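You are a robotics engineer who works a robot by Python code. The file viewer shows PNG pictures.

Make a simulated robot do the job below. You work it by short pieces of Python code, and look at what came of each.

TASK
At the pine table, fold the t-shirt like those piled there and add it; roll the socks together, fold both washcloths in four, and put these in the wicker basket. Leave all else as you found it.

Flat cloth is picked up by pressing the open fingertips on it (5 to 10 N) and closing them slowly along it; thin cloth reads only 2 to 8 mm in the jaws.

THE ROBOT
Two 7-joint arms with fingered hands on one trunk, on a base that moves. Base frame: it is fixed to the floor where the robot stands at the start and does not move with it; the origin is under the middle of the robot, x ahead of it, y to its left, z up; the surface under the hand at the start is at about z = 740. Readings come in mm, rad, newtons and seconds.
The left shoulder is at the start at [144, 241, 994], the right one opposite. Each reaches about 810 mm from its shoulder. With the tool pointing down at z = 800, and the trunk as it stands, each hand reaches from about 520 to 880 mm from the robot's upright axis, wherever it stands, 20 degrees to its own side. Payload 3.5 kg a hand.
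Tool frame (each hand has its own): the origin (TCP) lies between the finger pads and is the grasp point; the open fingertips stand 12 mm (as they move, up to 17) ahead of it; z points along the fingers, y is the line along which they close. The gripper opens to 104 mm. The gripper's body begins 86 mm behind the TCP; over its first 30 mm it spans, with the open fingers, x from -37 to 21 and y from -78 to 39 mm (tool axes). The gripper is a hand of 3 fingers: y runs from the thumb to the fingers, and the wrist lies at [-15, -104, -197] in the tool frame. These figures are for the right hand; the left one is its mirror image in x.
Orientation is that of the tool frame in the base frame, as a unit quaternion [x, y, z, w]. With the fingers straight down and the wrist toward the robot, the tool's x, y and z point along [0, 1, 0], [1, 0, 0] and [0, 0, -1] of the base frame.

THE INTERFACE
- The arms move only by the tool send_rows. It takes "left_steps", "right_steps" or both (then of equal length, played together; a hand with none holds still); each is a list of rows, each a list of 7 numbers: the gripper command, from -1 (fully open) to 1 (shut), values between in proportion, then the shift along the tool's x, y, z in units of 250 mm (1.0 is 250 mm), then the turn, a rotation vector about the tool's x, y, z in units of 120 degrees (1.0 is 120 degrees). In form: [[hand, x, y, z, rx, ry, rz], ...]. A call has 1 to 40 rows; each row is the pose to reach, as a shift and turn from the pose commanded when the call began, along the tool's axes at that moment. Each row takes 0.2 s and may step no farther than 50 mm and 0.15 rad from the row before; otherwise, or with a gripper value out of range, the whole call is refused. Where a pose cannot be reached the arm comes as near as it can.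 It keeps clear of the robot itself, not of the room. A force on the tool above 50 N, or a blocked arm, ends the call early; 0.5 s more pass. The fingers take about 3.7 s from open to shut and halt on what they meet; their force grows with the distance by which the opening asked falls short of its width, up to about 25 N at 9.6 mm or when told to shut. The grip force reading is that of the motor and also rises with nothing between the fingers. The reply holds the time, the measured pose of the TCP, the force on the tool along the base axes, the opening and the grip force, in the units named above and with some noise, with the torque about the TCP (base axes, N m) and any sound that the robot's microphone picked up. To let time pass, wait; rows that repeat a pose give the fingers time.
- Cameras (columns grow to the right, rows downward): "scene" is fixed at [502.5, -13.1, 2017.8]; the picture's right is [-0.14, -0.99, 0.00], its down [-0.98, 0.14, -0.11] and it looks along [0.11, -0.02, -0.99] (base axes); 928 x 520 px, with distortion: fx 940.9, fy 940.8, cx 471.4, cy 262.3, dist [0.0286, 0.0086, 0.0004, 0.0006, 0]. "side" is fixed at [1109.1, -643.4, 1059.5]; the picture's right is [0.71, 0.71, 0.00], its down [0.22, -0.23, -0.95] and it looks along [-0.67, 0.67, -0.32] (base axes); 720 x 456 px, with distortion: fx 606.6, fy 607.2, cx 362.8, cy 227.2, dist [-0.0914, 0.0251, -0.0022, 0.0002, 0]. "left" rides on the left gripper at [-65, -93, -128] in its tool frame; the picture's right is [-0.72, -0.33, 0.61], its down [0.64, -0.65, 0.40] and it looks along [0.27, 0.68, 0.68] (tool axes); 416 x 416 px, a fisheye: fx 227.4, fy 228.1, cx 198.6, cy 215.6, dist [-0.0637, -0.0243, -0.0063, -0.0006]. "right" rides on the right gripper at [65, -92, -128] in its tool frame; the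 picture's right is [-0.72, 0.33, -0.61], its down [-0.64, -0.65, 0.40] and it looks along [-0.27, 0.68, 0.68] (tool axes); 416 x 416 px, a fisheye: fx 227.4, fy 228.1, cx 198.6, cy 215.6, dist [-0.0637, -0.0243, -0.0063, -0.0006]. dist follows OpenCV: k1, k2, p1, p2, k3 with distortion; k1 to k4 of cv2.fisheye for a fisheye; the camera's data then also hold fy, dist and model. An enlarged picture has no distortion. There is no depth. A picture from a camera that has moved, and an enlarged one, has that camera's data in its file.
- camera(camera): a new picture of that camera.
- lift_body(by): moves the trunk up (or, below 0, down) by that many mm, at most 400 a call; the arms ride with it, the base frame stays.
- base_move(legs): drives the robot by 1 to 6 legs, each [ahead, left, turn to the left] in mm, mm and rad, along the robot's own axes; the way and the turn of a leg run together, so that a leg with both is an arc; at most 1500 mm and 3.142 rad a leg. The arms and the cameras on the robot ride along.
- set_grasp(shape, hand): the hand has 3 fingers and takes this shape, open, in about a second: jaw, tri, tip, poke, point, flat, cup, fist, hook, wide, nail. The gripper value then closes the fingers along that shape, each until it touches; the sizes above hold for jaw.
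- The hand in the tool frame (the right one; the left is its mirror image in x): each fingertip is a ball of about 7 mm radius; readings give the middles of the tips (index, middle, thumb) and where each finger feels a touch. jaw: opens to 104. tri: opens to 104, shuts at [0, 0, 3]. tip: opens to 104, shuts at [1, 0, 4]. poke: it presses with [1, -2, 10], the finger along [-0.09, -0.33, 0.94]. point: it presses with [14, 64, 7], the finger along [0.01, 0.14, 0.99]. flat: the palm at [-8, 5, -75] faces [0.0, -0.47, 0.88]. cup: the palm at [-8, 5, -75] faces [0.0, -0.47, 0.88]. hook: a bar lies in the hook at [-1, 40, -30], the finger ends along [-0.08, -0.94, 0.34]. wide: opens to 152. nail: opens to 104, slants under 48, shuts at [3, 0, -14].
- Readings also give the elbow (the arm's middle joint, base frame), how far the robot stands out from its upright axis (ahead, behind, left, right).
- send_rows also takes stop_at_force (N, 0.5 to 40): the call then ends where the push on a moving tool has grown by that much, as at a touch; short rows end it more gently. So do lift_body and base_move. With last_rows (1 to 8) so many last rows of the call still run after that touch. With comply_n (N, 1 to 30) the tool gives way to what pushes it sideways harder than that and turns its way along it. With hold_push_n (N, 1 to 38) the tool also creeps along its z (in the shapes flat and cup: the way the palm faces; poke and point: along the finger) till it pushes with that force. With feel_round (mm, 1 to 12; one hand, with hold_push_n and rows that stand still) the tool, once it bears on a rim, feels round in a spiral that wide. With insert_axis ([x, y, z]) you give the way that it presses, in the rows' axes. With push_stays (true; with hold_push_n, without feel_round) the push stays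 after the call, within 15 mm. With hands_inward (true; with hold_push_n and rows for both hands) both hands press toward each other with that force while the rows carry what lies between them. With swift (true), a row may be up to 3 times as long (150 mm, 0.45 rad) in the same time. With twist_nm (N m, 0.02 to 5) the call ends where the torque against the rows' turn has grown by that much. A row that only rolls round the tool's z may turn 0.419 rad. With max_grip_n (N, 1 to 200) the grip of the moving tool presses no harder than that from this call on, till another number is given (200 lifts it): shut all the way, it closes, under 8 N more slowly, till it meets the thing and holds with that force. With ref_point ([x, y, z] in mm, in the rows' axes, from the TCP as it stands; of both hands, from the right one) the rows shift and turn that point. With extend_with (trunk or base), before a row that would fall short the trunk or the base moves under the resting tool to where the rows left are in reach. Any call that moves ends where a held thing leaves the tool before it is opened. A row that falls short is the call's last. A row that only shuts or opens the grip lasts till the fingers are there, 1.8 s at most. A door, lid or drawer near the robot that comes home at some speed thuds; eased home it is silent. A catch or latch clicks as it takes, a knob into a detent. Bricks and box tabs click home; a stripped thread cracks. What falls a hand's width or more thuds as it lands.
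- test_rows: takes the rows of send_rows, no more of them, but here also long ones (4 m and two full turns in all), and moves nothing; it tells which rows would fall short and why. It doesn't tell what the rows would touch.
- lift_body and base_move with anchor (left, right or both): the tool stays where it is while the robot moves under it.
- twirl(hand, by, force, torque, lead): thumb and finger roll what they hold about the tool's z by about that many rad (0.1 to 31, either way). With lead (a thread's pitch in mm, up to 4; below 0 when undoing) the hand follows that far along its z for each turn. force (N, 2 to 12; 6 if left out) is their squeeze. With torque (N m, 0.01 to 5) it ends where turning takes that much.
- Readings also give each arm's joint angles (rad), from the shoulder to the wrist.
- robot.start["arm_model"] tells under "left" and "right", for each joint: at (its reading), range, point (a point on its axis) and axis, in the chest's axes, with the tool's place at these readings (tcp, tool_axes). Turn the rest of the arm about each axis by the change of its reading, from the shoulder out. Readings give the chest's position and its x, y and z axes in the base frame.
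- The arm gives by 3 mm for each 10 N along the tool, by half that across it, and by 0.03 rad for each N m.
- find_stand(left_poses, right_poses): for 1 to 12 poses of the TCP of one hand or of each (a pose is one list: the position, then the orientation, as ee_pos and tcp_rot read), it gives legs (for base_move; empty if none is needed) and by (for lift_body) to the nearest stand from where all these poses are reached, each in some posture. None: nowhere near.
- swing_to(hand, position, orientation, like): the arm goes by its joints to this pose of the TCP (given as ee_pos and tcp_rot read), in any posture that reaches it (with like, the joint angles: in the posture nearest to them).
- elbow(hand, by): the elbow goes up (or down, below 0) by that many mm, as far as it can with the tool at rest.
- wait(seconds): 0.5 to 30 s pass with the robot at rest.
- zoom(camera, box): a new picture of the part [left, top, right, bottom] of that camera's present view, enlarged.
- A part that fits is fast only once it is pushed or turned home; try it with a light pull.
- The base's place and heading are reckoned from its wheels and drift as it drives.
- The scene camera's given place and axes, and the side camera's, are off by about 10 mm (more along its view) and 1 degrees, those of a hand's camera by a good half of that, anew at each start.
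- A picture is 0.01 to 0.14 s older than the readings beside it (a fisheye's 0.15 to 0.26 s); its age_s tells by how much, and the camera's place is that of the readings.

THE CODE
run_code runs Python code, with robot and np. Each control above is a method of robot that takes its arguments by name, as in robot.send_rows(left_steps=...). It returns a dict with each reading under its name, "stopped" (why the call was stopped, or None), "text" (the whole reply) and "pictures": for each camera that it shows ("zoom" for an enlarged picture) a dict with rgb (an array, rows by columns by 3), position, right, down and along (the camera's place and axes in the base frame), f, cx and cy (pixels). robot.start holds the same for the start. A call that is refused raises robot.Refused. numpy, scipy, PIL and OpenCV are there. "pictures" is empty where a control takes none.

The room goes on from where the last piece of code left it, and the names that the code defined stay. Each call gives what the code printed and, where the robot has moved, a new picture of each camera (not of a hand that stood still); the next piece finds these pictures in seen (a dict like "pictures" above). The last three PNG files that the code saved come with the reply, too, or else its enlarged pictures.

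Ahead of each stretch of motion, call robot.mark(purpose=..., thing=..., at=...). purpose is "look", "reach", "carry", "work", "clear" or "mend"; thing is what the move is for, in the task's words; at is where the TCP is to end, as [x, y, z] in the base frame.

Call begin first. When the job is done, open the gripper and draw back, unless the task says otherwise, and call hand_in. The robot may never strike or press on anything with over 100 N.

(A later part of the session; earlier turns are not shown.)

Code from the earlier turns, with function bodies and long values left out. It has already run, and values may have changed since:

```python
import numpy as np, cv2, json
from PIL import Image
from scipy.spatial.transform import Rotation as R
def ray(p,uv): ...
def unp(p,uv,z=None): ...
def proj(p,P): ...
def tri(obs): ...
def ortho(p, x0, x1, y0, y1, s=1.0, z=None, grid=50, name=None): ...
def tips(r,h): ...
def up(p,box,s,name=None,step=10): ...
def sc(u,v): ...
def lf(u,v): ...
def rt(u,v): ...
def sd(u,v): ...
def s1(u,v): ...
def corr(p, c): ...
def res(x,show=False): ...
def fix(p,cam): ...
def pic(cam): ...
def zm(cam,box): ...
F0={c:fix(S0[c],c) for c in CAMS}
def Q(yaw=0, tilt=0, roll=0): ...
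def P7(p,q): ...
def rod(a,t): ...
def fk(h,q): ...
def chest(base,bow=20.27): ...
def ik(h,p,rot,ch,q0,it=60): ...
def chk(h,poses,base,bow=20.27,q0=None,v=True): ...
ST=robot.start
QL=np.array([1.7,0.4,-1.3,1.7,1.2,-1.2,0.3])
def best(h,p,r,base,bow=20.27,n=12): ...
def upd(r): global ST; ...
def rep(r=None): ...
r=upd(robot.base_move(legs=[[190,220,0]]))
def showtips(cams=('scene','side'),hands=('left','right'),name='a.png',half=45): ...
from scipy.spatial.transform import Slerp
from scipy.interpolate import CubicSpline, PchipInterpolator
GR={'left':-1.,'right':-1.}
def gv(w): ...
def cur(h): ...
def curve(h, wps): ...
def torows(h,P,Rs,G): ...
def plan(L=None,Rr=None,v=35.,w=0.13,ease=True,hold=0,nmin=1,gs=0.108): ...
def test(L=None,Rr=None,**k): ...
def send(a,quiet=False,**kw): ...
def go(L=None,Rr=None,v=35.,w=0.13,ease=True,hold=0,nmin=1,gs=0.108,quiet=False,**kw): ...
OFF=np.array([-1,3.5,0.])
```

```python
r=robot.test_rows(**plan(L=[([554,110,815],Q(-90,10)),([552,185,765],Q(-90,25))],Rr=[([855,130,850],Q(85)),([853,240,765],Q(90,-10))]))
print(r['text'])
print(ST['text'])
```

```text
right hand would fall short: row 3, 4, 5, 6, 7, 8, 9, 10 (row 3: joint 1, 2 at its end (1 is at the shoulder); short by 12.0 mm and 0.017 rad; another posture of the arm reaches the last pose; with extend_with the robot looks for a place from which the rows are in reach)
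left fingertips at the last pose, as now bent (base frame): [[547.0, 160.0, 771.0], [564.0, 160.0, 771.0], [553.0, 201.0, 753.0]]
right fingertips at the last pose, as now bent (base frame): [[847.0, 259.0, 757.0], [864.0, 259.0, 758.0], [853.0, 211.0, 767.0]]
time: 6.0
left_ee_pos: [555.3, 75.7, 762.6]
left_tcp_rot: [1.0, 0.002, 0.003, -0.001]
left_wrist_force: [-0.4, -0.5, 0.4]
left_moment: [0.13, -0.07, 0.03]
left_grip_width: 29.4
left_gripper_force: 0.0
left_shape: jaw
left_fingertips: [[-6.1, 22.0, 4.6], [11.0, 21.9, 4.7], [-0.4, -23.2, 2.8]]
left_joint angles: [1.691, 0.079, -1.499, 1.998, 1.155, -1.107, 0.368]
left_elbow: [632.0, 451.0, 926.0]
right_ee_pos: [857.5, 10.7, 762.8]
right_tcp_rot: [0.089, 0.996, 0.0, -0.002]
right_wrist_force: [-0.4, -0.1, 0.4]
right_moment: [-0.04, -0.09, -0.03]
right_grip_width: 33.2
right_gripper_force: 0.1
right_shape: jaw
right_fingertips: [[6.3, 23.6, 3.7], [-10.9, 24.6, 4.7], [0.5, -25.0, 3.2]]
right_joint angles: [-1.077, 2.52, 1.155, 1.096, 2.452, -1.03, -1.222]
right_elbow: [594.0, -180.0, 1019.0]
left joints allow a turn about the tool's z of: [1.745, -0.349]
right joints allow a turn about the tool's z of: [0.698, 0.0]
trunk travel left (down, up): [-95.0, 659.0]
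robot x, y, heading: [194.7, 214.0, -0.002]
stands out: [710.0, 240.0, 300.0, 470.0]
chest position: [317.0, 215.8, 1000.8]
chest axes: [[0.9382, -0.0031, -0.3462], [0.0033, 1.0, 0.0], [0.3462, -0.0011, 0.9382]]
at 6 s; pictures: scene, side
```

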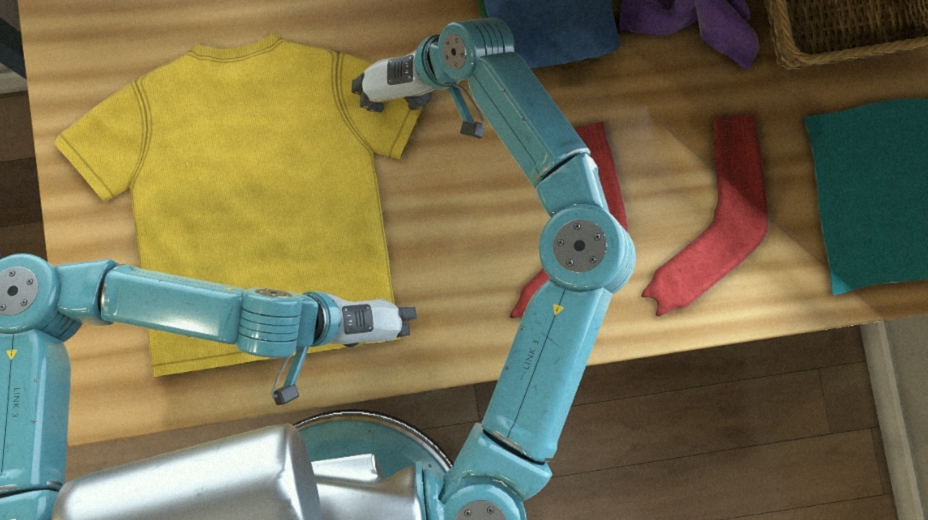

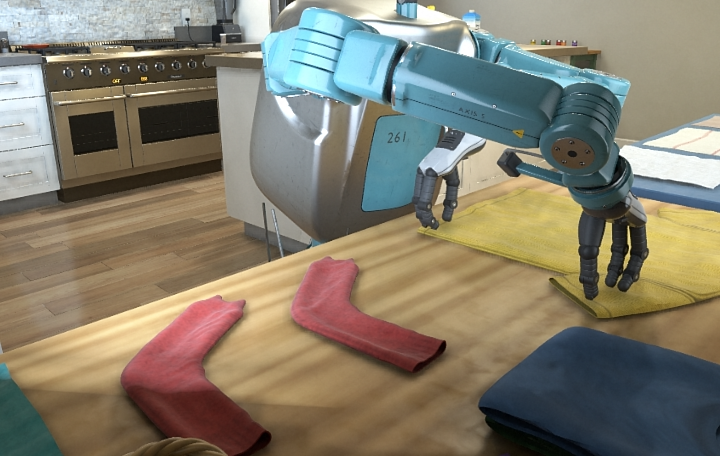

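```python
def chn():
    return np.array(ST['chest position'])+OFF,R.from_matrix(np.array(ST['chest axes']).T).as_matrix()
ch=chn()
qn,e,m,P=ik('right',[856,14,830],Q(80),ch,QL,150); print(qn,e,m.min())
def jpath(h,qa,qb):
    out=[]
    for s in np.linspace(0,1,11):
        x,M,P,Z=fk(h,qa+(qb-qa)*s); out.append(np.r_[ch[1]@x+ch[0],ch[1]@P[3]+ch[0],ch[1]@P[5]+ch[0]])
    return np.round(out)
for p,r in [([856,14,860],Q(80)),([720,-60,880],Q(60)),([640,-110,880],Q(60)),([620,-80,880],Q(70))]:
    q=np.array(ST['right_joint angles'])
    for s in np.linspace(0,1,10):
        q,e,m,P=ik('right',np.array([856,14,763])*(1-s)+np.array(p)*s,r,ch,q,12)
    print(p,q,round(e)); print(jpath('right',q,qn)[::2])
```

```text
[ 1.789  0.626 -1.169  1.101  1.849 -1.426 -0.952] 1.4942529592199414e-13 0.5810247964950332
[856, 14, 860] [-0.953  2.511  1.281  1.079  2.383 -1.22  -1.09 ] 0
[[ 856.   14.  860.  586. -178. 1054.  853.  -92. 1057.]
 [ 813. -266.  951.  470. -266. 1110.  742. -310. 1159.]
 [ 700. -408.  900.  373. -316. 1051.  611. -456. 1099.]
 [ 702. -354.  773.  380. -317.  944.  621. -460.  952.]
 [ 796. -170.  745.  485. -266.  899.  760. -317.  910.]
 [ 856.   14.  830.  593. -177.  970.  853.  -92. 1027.]]
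[720, -60, 880] [-0.443  1.934  0.915  1.911  2.144 -0.988 -0.528] 0
[[ 720.  -60.  880.  437. -295. 1071.  681. -158. 1077.]
 [ 724. -193.  877.  372. -320. 1027.  647. -286. 1065.]
 [ 726. -232.  825.  366. -320.  951.  641. -348.  996.]
 [ 765. -173.  777.  425. -293.  895.  700. -320.  933.]
 [ 816.  -68.  779.  517. -243.  898.  792. -220.  941.]
 [ 856.   14.  830.  593. -177.  970.  853.  -92. 1027.]]
[640, -110, 880] [-0.181  1.556  0.843  2.112  2.028 -1.269 -0.503] 0
[[ 640. -110.  880.  358. -323.  999.  601. -208. 1077.]
 [ 671. -156.  856.  352. -319.  943.  614. -279. 1034.]
 [ 712. -148.  818.  389. -301.  892.  656. -297.  975.]
 [ 763.  -93.  794.  458. -270.  873.  729. -257.  942.]
 [ 812.  -24.  797.  535. -227.  900.  804. -177.  960.]
 [ 856.   14.  830.  593. -177.  970.  853.  -92. 1027.]]
[620, -80, 880] [-0.232  1.599  0.879  2.174  2.115 -1.255 -0.597] 0
[[ 620.  -80.  880.  365. -322. 1009.  598. -183. 1077.]
 [ 660. -136.  863.  351. -321.  953.  611. -264. 1040.]
 [ 704. -140.  826.  384. -304.  898.  651. -292.  982.]
 [ 757.  -91.  799.  453. -273.  874.  724. -257.  944.]
 [ 809.  -24.  798.  533. -229.  899.  801. -179.  959.]
 [ 856.   14.  830.  593. -177.  970.  853.  -92. 1027.]]
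at 6 s; pictures: none, as the robot has not moved
```

```python
robot.mark(purpose='mend',thing='t-shirt right sleeve (arm posture)',at=[856,14,840])
go(Rr=[([830,0,830],Q(76)),([720,-55,885],Q(65))],v=42)
qn,e,m,P=ik('right',[856,14,840],Q(80),chn(),QL,150)
print(jpath('right',np.array(ST['right_joint angles']),qn)[:,:3])
r=upd(robot.swing_to(hand='right',position=list(np.array([856,14,840])-OFF),orientation=list(Q(80).as_quat()),like=list(qn)));rep(r)
```

```text
t 8.0 stopped None base [194.7, 214.1, -0.002] chest [317.1, 215.9, 1000.8]
  left [555.5, 75.9, 762.8] w 30.0 gf 0.1 F [-0.4, -0.1, 0.5] q [ 1.69  0.08 -1.5   2.    1.16 -1.11  0.37] elb [632.0, 451.0, 926.0]
  right [720.2, -58.2, 884.4] w 33.0 gf 0.1 F [0.3, -0.2, -0.2] q [-0.5   1.95  0.98  1.88  2.2  -1.03 -0.63] elb [446.1, -296.0, 1071.0]
  >> right joints allow a turn about the tool's z of: [2.967, -2.094]
[[ 719.  -55.  884.]
 [ 726. -133.  892.]
 [ 722. -194.  885.]
 [ 718. -230.  863.]
 [ 722. -238.  832.]
 [ 737. -219.  803.]
 [ 761. -179.  783.]
 [ 789. -126.  777.]
 [ 815.  -70.  786.]
 [ 837.  -21.  807.]
 [ 856.   14.  840.]]
t 12.6 stopped None base [194.7, 214.0, -0.002] chest [316.9, 215.8, 1000.9]
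  left [555.2, 75.7, 762.9] w 30.0 gf 0.0 F [0.0, -0.2, -0.1] q [ 1.69  0.08 -1.5   2.    1.15 -1.11  0.37] elb [632.0, 451.0, 925.0]
  right [856.9, 11.2, 840.1] w 33.0 gf 0.1 F [-0.4, -0.2, -0.1] q [ 1.8   0.62 -1.16  1.1   1.85 -1.44 -0.94] elb [595.0, -180.0, 974.0]
at 13 s; pictures: scene, right, side
```

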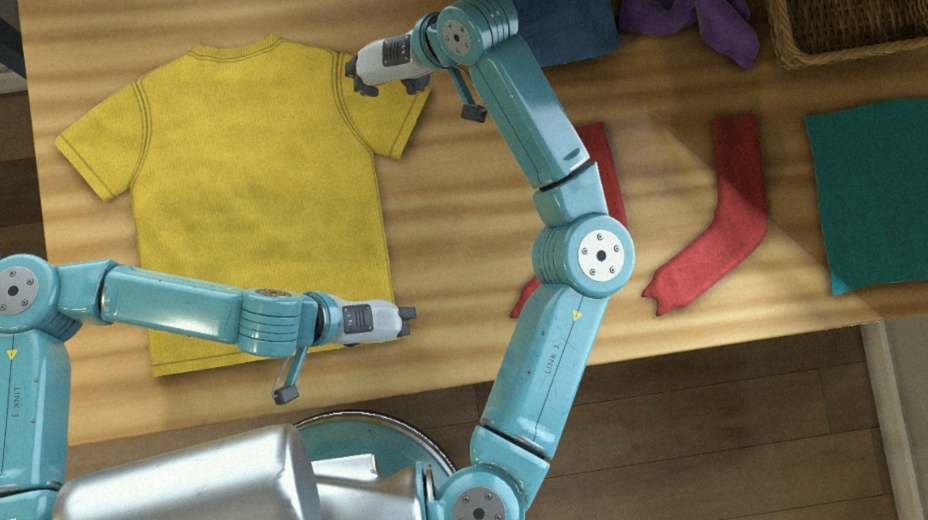

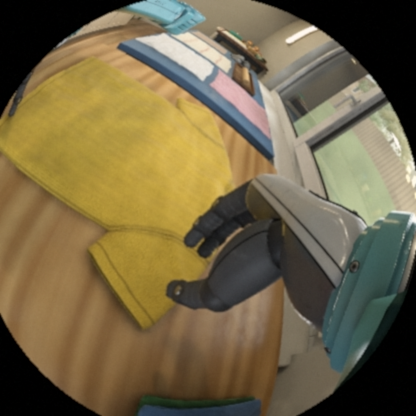

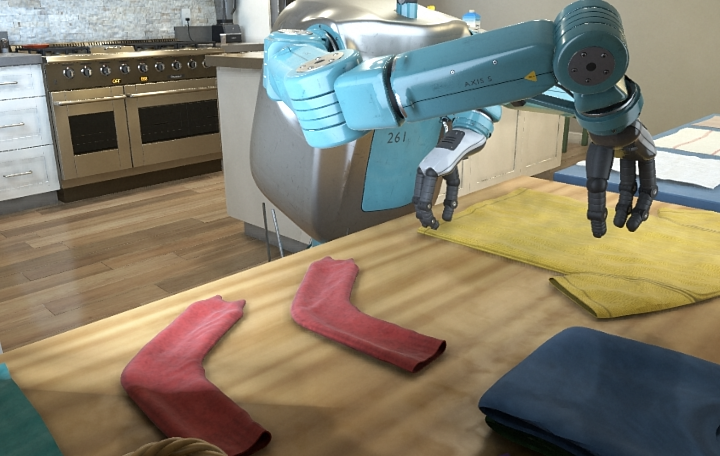

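```python
robot.mark(purpose='reach',thing='t-shirt right sleeve and hem corner',at=[856,13,752])
go(L=[([554,79,760],Q(-90,2))],Rr=[([856,13,760],Q(80,1))])
def press(hands,n=6,rows=5):
    return send({h+'_steps':[[GR[h],0,0,0,0,0,0]]*rows for h in hands},hold_push_n=n)
def shut(hands,n=6,shift=None,step=0.075,extra=3,**kw):
    # shift: hand -> mm along tool y made during the closing
    N=max(int(np.ceil((1-GR[h])/step)) for h in hands); a={}
    for h in hands:
        sh=(shift or {}).get(h,0)
        a[h+'_steps']=[[GR[h]+(1-GR[h])*min(1,(i+1)/N),0,sh*min(1,(i+1)/N)/250,0,0,0,0] for i in range(N+extra)]
    return send(a,hold_push_n=n,**kw)
press(['left','right'])
print(ST['text'])
```

```text
t 13.9 stopped None base [194.7, 214.0, -0.002] chest [316.9, 215.8, 1000.9]
  left [555.4, 75.6, 760.3] w 30.0 gf 0.1 F [-0.3, -0.5, 0.1] q [ 1.66  0.1  -1.49  2.01  1.14 -1.07  0.35] elb [630.0, 458.0, 918.0]
  right [857.2, 9.0, 759.8] w 33.0 gf 0.0 F [-0.1, 0.2, 0.0] q [ 1.64  0.63 -1.15  1.09  1.81 -1.33 -1.04] elb [587.0, -181.0, 933.0]
  >> left joints allow a turn about the tool's z of: [1.92, -0.349] | right joints allow a turn about the tool's z of: [3.491, -0.524]
t 15.4 stopped None base [194.7, 214.0, -0.002] chest [316.1, 216.1, 1001.1]
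  left [554.5, 75.4, 753.2] w 30.7 gf 0.1 F [0.3, 0.6, 8.2] q [ 1.65  0.1  -1.51  2.    1.13 -1.07  0.35] elb [629.0, 458.0, 914.0]
  right [857.1, 9.2, 754.3] w 34.0 gf 0.0 F [-0.3, -1.2, 7.3] q [ 1.63  0.62 -1.15  1.09  1.8  -1.32 -1.04] elb [587.0, -180.0, 930.0]
  >> left joints allow a turn about the tool's z of: [1.745, -0.349] | right joints allow a turn about the tool's z of: [3.491, -0.524]
time: 15.4
left_ee_pos: [554.5, 75.4, 753.2]
left_tcp_rot: [1.0, -0.001, -0.003, 0.016]
left_wrist_force: [0.3, 0.6, 8.2]
left_mean force: [0.35, -0.09, 3.54]
left_moment: [0.3, -0.01, 0.0]
left_grip_width: 30.7
left_gripper_force: 0.1
left_shape: jaw
left_fingertips: [[-6.1, 22.0, 4.6], [11.0, 21.9, 4.7], [1.5, -22.9, 2.2]]
left_joint angles: [1.649, 0.103, -1.508, 2.002, 1.126, -1.066, 0.346]
left_elbow: [629.0, 458.0, 914.0]
right_ee_pos: [857.1, 9.2, 754.3]
right_tcp_rot: [0.086, 0.996, 0.005, 0.002]
right_wrist_force: [-0.3, -1.2, 7.3]
right_mean force: [-0.17, -0.4, 3.69]
right_moment: [-0.17, 0.0, -0.03]
right_grip_width: 34.0
right_gripper_force: 0.0
right_shape: jaw
right_fingertips: [[5.8, 24.2, 3.4], [-10.7, 24.5, 3.3], [0.5, -25.0, 3.2]]
right_joint angles: [1.632, 0.623, -1.148, 1.089, 1.803, -1.321, -1.045]
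right_elbow: [587.0, -180.0, 930.0]
left joints allow a turn about the tool's z of: [1.745, -0.349]
right joints allow a turn about the tool's z of: [3.491, -0.524]
trunk travel left (down, up): [-95.0, 659.0]
robot x, y, heading: [194.7, 214.0, -0.002]
stands out: [710.0, 240.0, 310.0, 470.0]
chest position: [316.1, 216.1, 1001.1]
chest axes: [[0.9386, -0.0032, -0.3451], [0.0033, 1.0, -0.0003], [0.3451, -0.0009, 0.9386]]
at 16 s; pictures: scene, right, left, side
```

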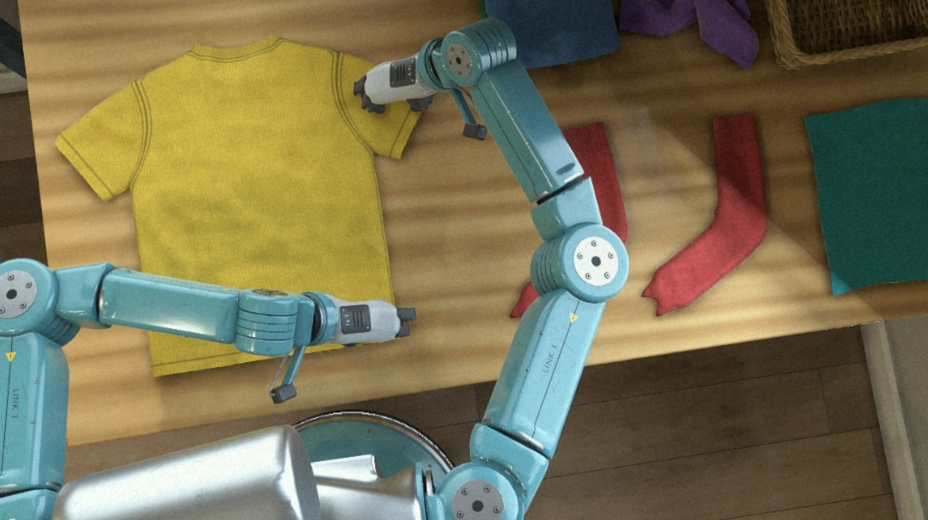

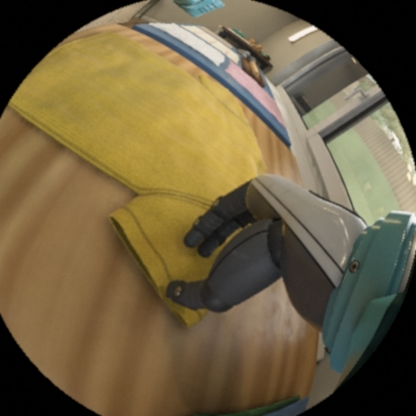

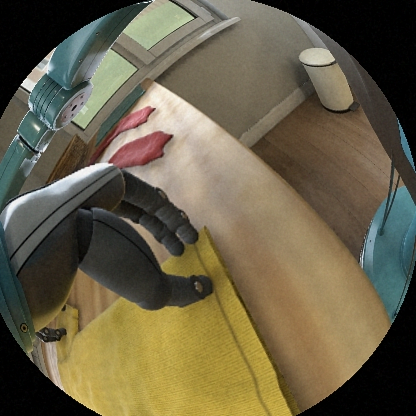

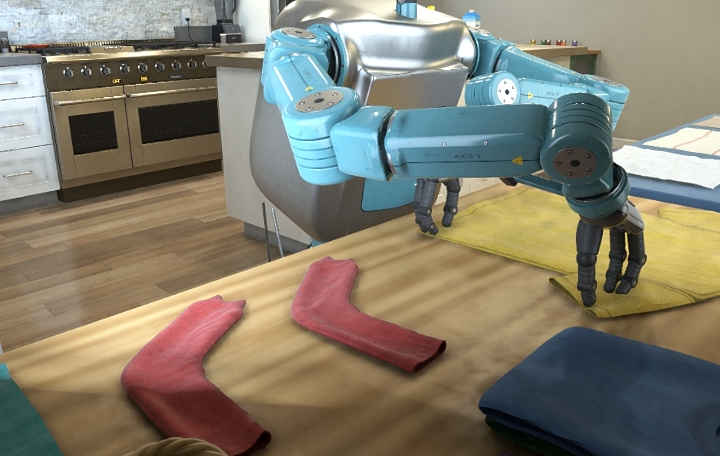

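```python
robot.mark(purpose='work',thing='t-shirt right side',at=[857,25,753])
shut(['left','right'],shift={'left':-11,'right':13})
print(ST['left_fingertips'],ST['right_fingertips'])
showtips(cams=('side',),half=35)
def hz(h,name,box=(120,190,260,330)):
    z=robot.zoom(camera=h,box=list(box))['pictures']['zoom']; return cv2.resize(z['rgb'],(700,700),interpolation=cv2.INTER_CUBIC)
def hands(name='b.png',box=(120,190,260,330)):
    Image.fromarray(np.hstack([hz('left',0,box),hz('right',0,box)])).save(name)
hands()
```

```text
t 18.5 stopped None base [194.7, 214.0, -0.002] chest [316.0, 216.0, 1001.0]
  left [554.1, 85.3, 751.6] w 3.4 gf 25.3 F [-0.7, -0.8, 7.3] q [ 1.64  0.14 -1.51  2.04  1.12 -1.06  0.34] elb [627.0, 470.0, 910.0]
  right [859.0, 22.2, 753.3] w 5.0 gf 25.0 F [-1.5, -0.8, 7.0] q [ 1.63  0.6  -1.14  1.09  1.8  -1.31 -1.03] elb [590.0, -174.0, 928.0]
  >> left joints allow a turn about the tool's z of: [1.92, -0.349] | right joints allow a turn about the tool's z of: [3.491, -0.524]
[[-5.2, 7.9, 2.8], [10.7, 5.4, 2.2], [2.3, -3.3, -0.4]] [[1.9, 8.7, 3.2], [-11.2, 5.6, 1.4], [-1.7, -5.2, 0.7]]
side left mm/px 0.246
side right mm/px 0.192
at 21 s; pictures: scene, right, left, side, a.png, b.png
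```

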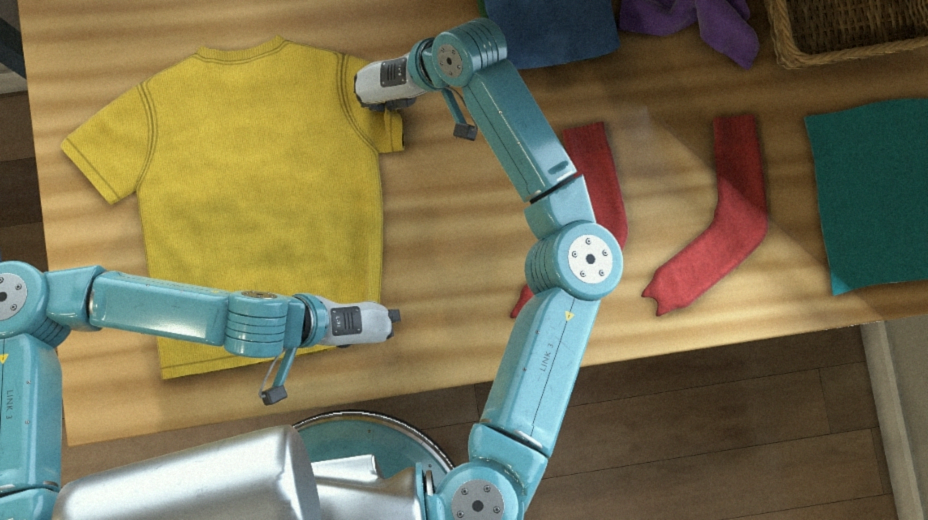

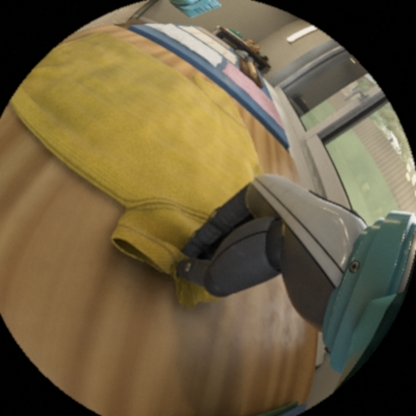

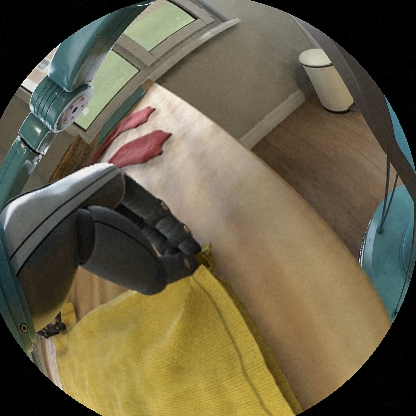

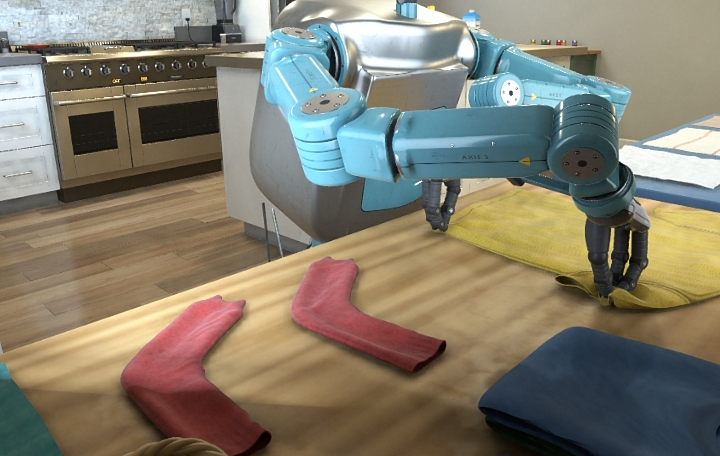

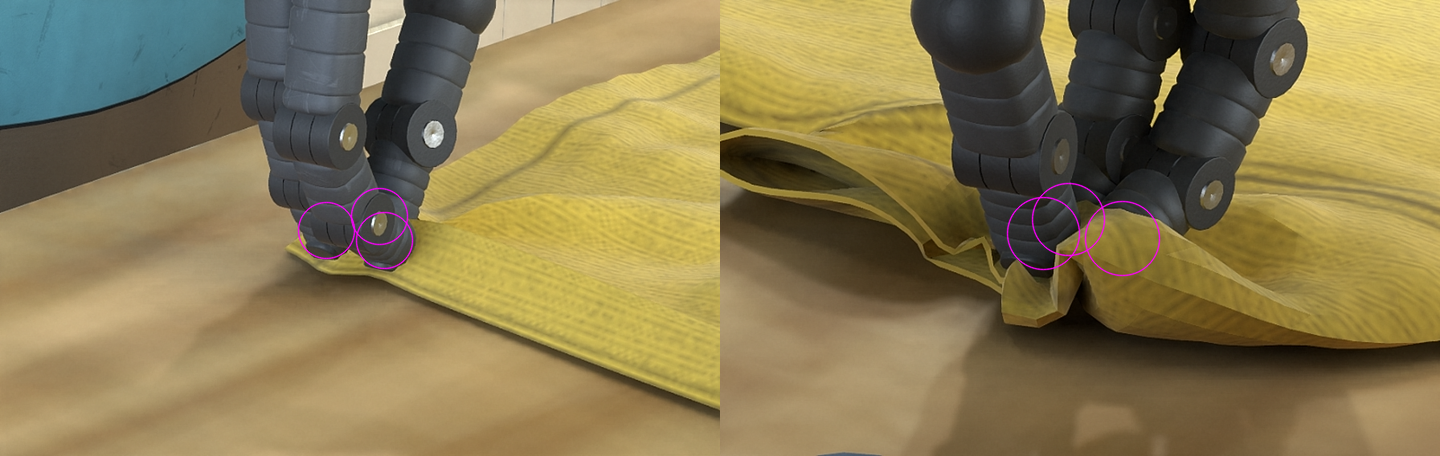

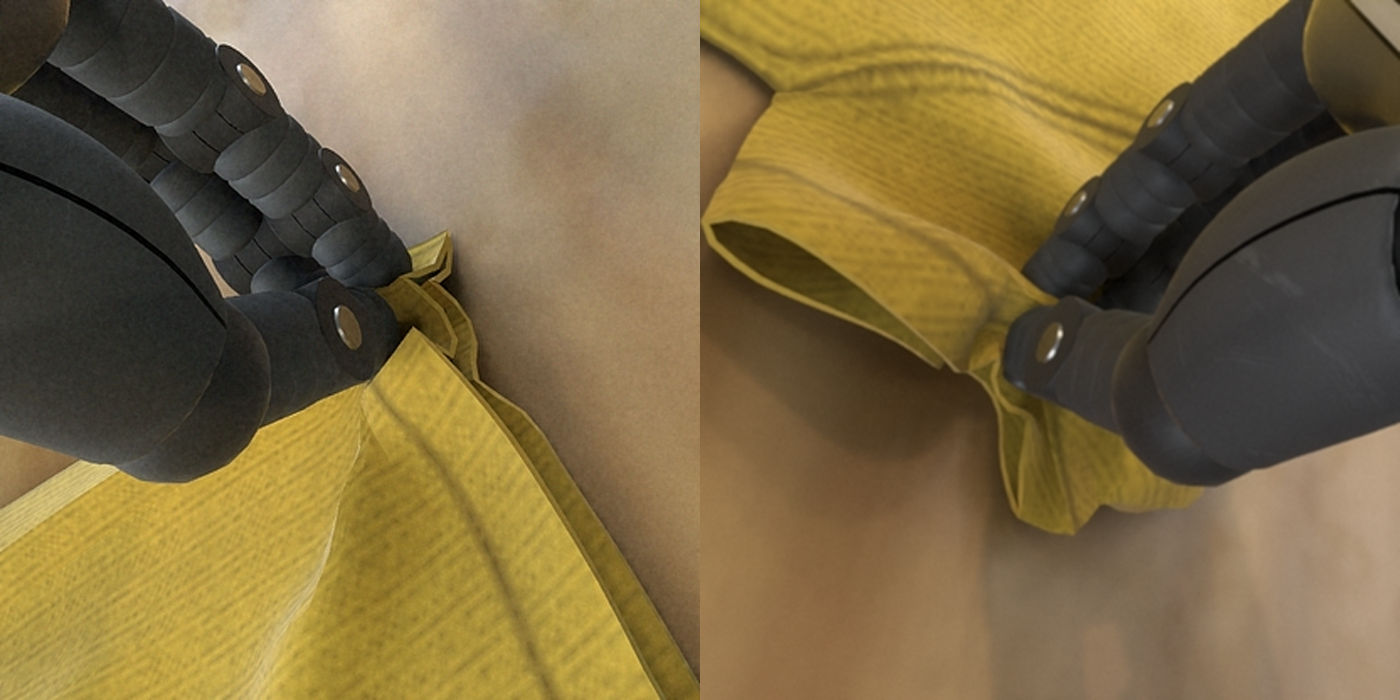

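```python
def top(x0=480,x1=1020,y0=-80,y1=520,s=1.6,z=745,name='a.png',grid=50):
    return ortho(pic('scene'),x0,x1,y0,y1,s,z,grid,name)
robot.mark(purpose='work',thing='t-shirt right side',at=[857,245,768])
go(L=[([554,97,778],Q(-90,4)),([554,120,797],Q(-90,10)),([553,148,795],Q(-90,18))],
   Rr=[([858,48,805],Q(82)),([857,110,845],Q(85)),([856,180,835],Q(88,-3))],v=22)
top()
robot.zoom(camera='side',box=[380,120,720,335]);
Image.fromarray(robot.zoom(camera='side',box=[380,120,720,335])['pictures']['zoom']['rgb']).save('b.png')
```

```text
t 24.4 stopped None base [194.7, 214.1, -0.002] chest [317.0, 215.8, 1000.8]
  left [554.8, 145.4, 791.9] w 3.1 gf 25.4 F [0.1, -1.1, 0.1] q [ 1.53  0.51 -1.38  2.33  1.1  -0.86  0.25] elb [595.0, 578.0, 893.0]
  right [857.5, 176.4, 831.1] w 0.0 gf 25.0 F [0.1, -0.4, -0.3] q [ 1.84  0.2  -1.2   0.9   1.74 -1.42 -0.87] elb [636.0, -60.0, 980.0]
  >> left joints allow a turn about the tool's z of: [3.491, -0.349] | right joints allow a turn about the tool's z of: [2.793, -0.175]
at 25 s; pictures: scene, right, left, side, a.png, b.png
```

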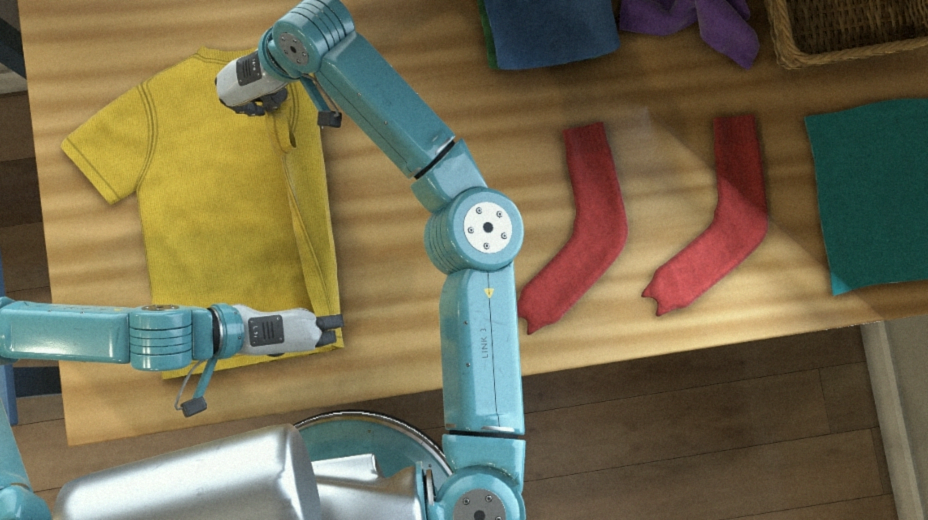

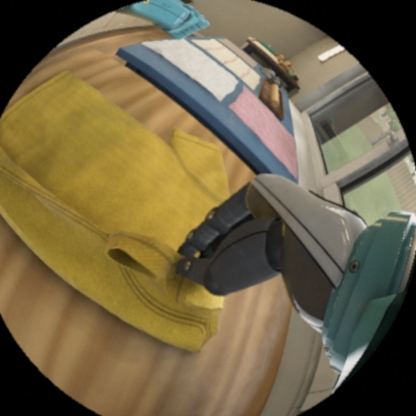

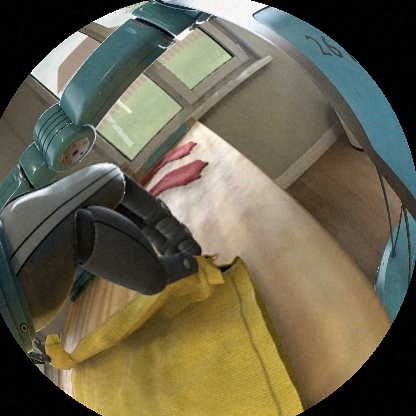

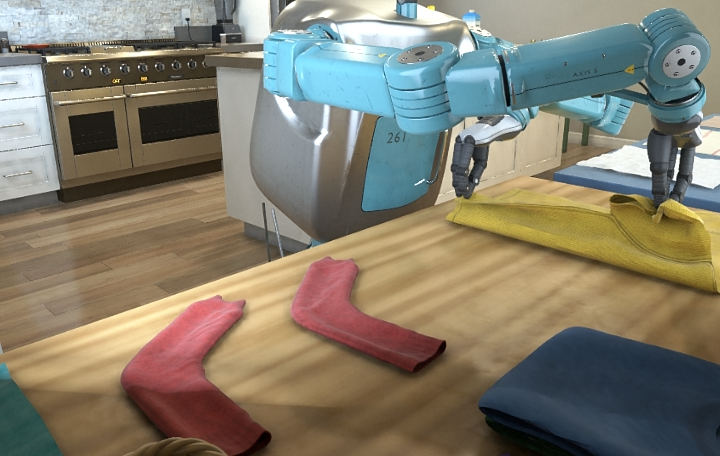

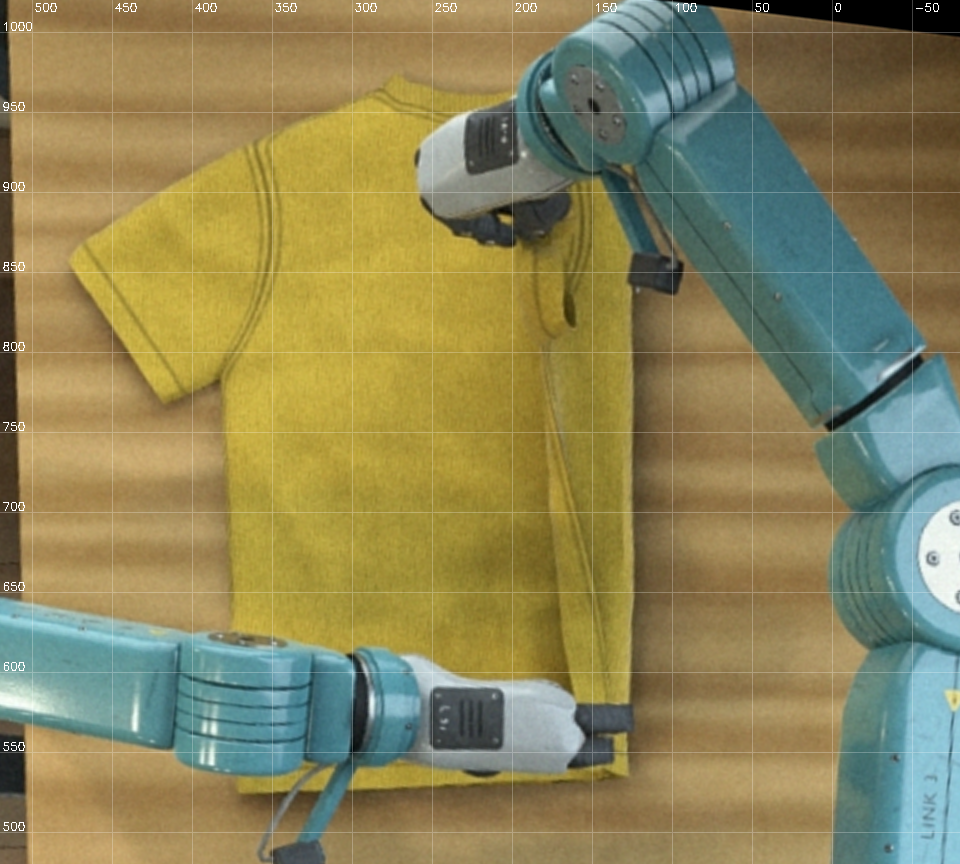

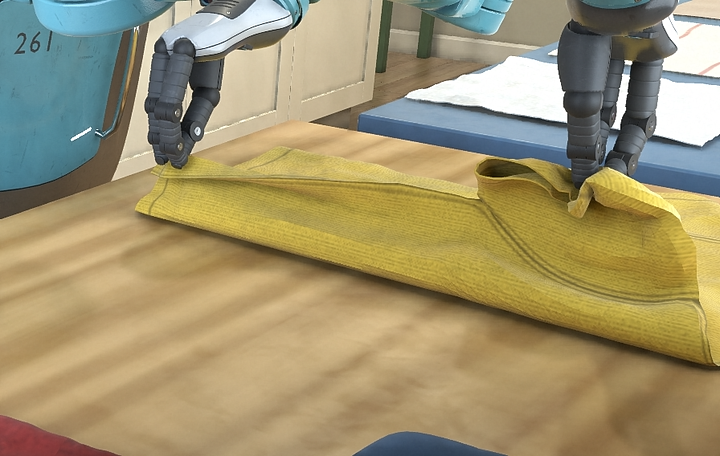

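```python
go(L=[([553,164,783],Q(-90,26)),([553,175,764],Q(-90,32))],
   Rr=[([856,218,802],Q(90,-7)),([855,235,764],Q(90,-10))],v=20)
go(L=[([553,179,768],None,gv(24))],Rr=[([855,240,767],None,gv(26))],hold=1)
top()
Image.fromarray(robot.zoom(camera='side',box=[380,120,720,335])['pictures']['zoom']['rgb']).save('c.png')
hands()
```

```text
t 26.4 stopped None base [194.7, 214.0, -0.002] chest [317.0, 215.8, 1000.8]
  left [554.4, 171.6, 764.0] w 3.1 gf 25.2 F [-0.1, -1.2, -0.2] q [ 1.33  0.76 -1.44  2.35  1.12 -0.47 -0.05] elb [538.0, 642.0, 864.0]
  right [856.4, 231.6, 764.3] w 0.0 gf 24.7 F [-0.5, -0.9, 0.6] q [ 1.83 -0.04 -1.38  0.64  1.74 -1.33 -0.95] elb [635.0, 14.0, 971.0]
  >> left joints allow a turn about the tool's z of: [0.175, -0.349] | right joints allow a turn about the tool's z of: [2.443, 0.0]
t 28.7 stopped None base [194.7, 214.0, -0.002] chest [317.1, 215.8, 1000.8]
  left [554.1, 174.9, 767.5] w 21.6 gf 0.0 F [-0.3, -1.5, -0.5] q [ 1.34  0.77 -1.44  2.37  1.14 -0.47 -0.06] elb [537.0, 645.0, 867.0]
  right [856.2, 236.4, 766.7] w 27.7 gf 0.1 F [0.2, -1.1, 0.2] q [ 1.83 -0.06 -1.37  0.62  1.74 -1.33 -0.95] elb [634.0, 19.0, 973.0]
  >> left joints allow a turn about the tool's z of: [0.0, -0.349] | right joints allow a turn about the tool's z of: [2.269, 0.0]
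at 29 s; pictures: scene, right, left, side, a.png, c.png, b.png
```

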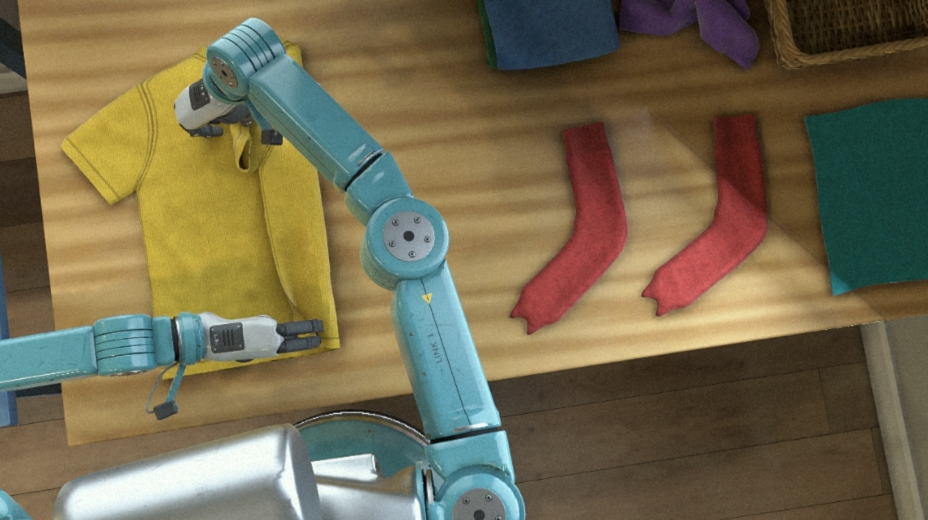

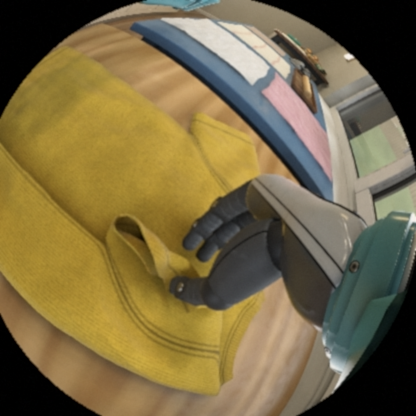

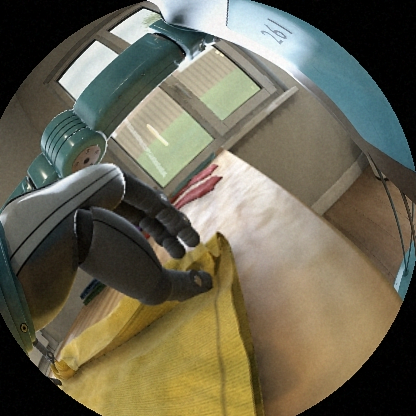

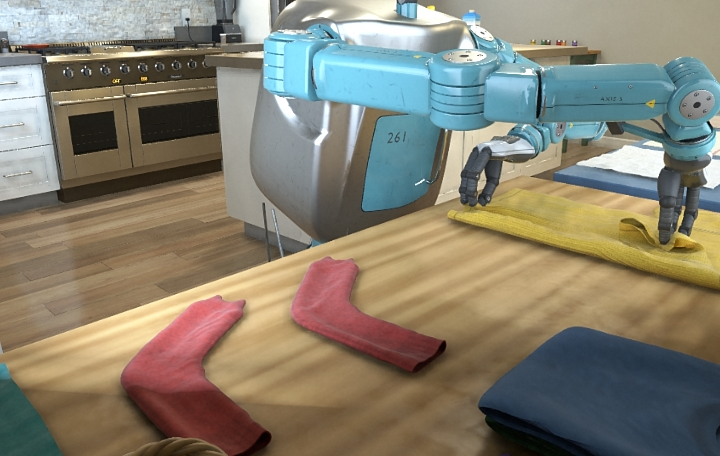

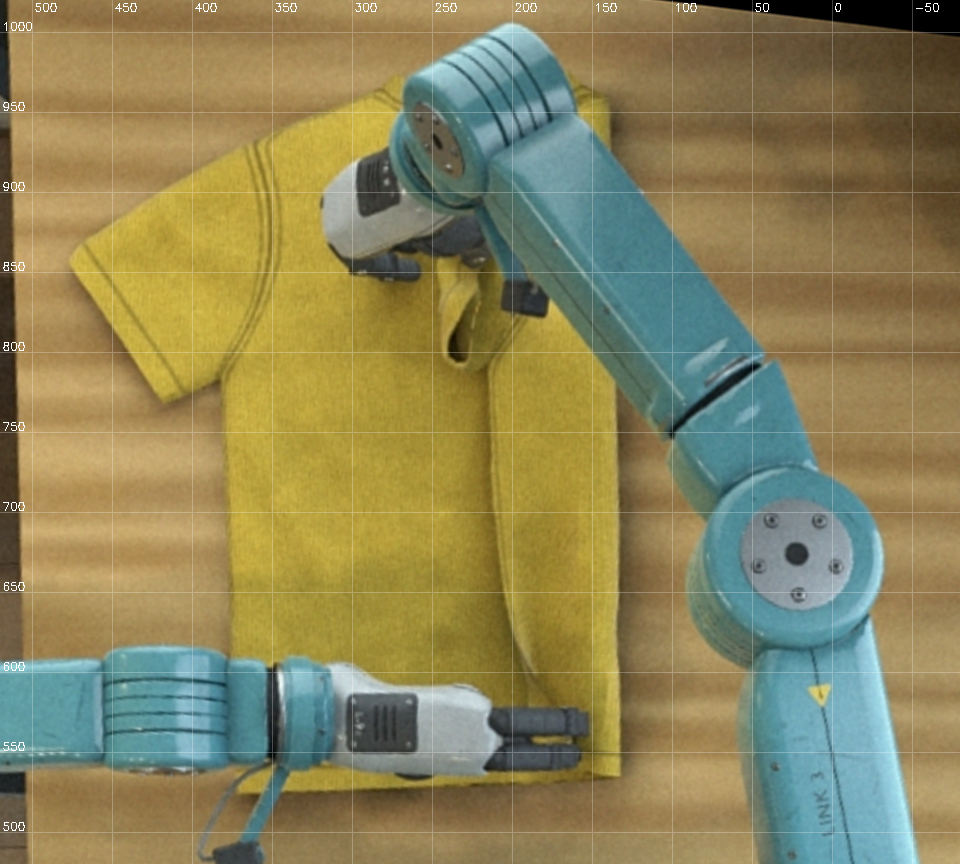

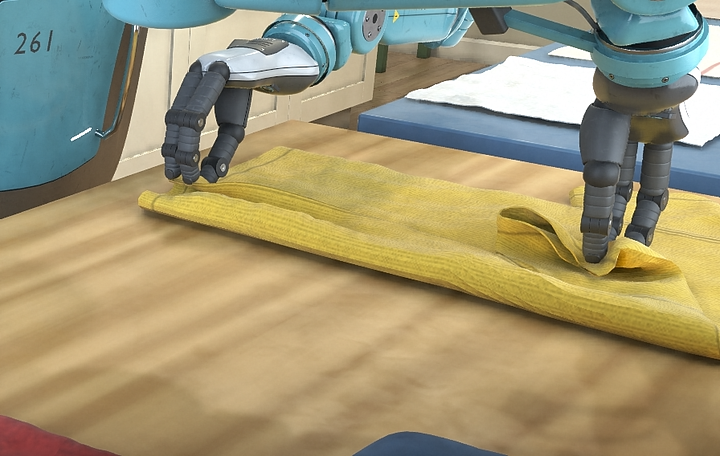

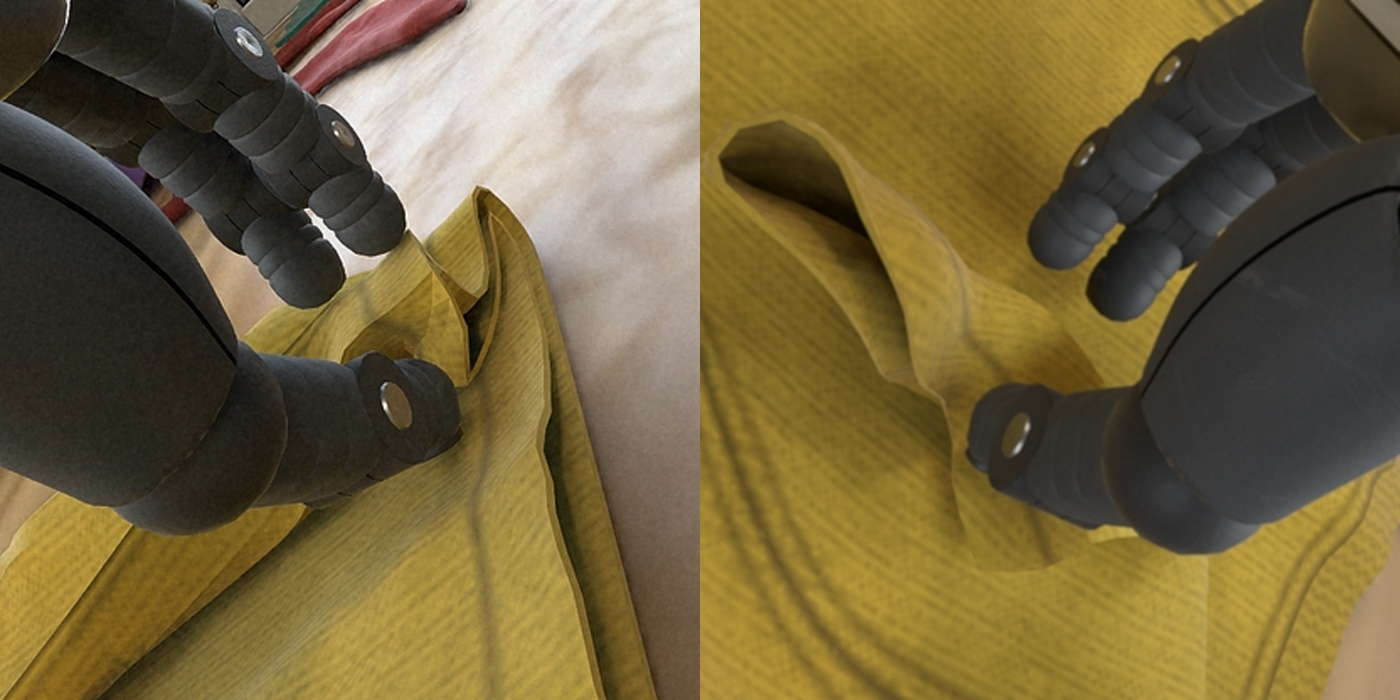

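```python
robot.mark(purpose='clear',thing='t-shirt right side',at=[855,295,775])
go(L=[([553,205,767],Q(-90,24)),([553,235,772],Q(-90,16))],Rr=[([855,268,766],Q(88,-3)),([853,297,772],Q(85,4))],v=18,quiet=True)
L=[([590,350,835],Q(-88,6)),([720,430,850],Q(-84,2)),([836,432,805],Q(-81,1),gv(34)),([840,432,761],Q(-81,1),gv(34))]
Rr=[([810,280,845],Q(86,4)),([680,260,860],Q(88,3)),([552,335,810],Q(90,2),gv(28)),([544,347,761],Q(90,2),gv(28))]
r=robot.test_rows(**plan(L,Rr)); print(r['text'])
if 'every row' in r['text']:
    robot.mark(purpose='reach',thing='t-shirt left sleeve and hem corner',at=[840,432,761])
    go(L,Rr)
top()
showtips(cams=('side',),half=35,name='c.png');hands()
```

```text
every row is in reach
left fingertips at the last pose, as now bent (base frame): [[837.0, 408.0, 756.0], [854.0, 411.0, 756.0], [837.0, 448.0, 757.0]]
right fingertips at the last pose, as now bent (base frame): [[539.0, 363.0, 758.0], [556.0, 363.0, 758.0], [546.0, 322.0, 757.0]]
t 34.3 stopped None base [194.7, 214.1, -0.002] chest [317.5, 215.8, 1000.0]
  left [840.8, 428.6, 760.0] w 31.3 gf 0.1 F [0.3, -0.4, 0.2] q [ 1.71  0.73 -1.31  1.2   1.95 -1.25 -1.04] elb [577.0, 635.0, 948.0]
  right [545.3, 342.7, 761.1] w 29.2 gf 0.1 F [-0.2, -0.1, -0.1] q [ 1.89  0.13 -1.68  2.09  1.16 -0.88  0.52] elb [638.0, -36.0, 978.0]
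  >> left joints allow a turn about the tool's z of: [0.698, -3.84] | right joints allow a turn about the tool's z of: [0.175, -1.92]
side left mm/px 0.267
side right mm/px 0.298
at 34 s; pictures: scene, right, left, side, a.png, c.png, b.png
```

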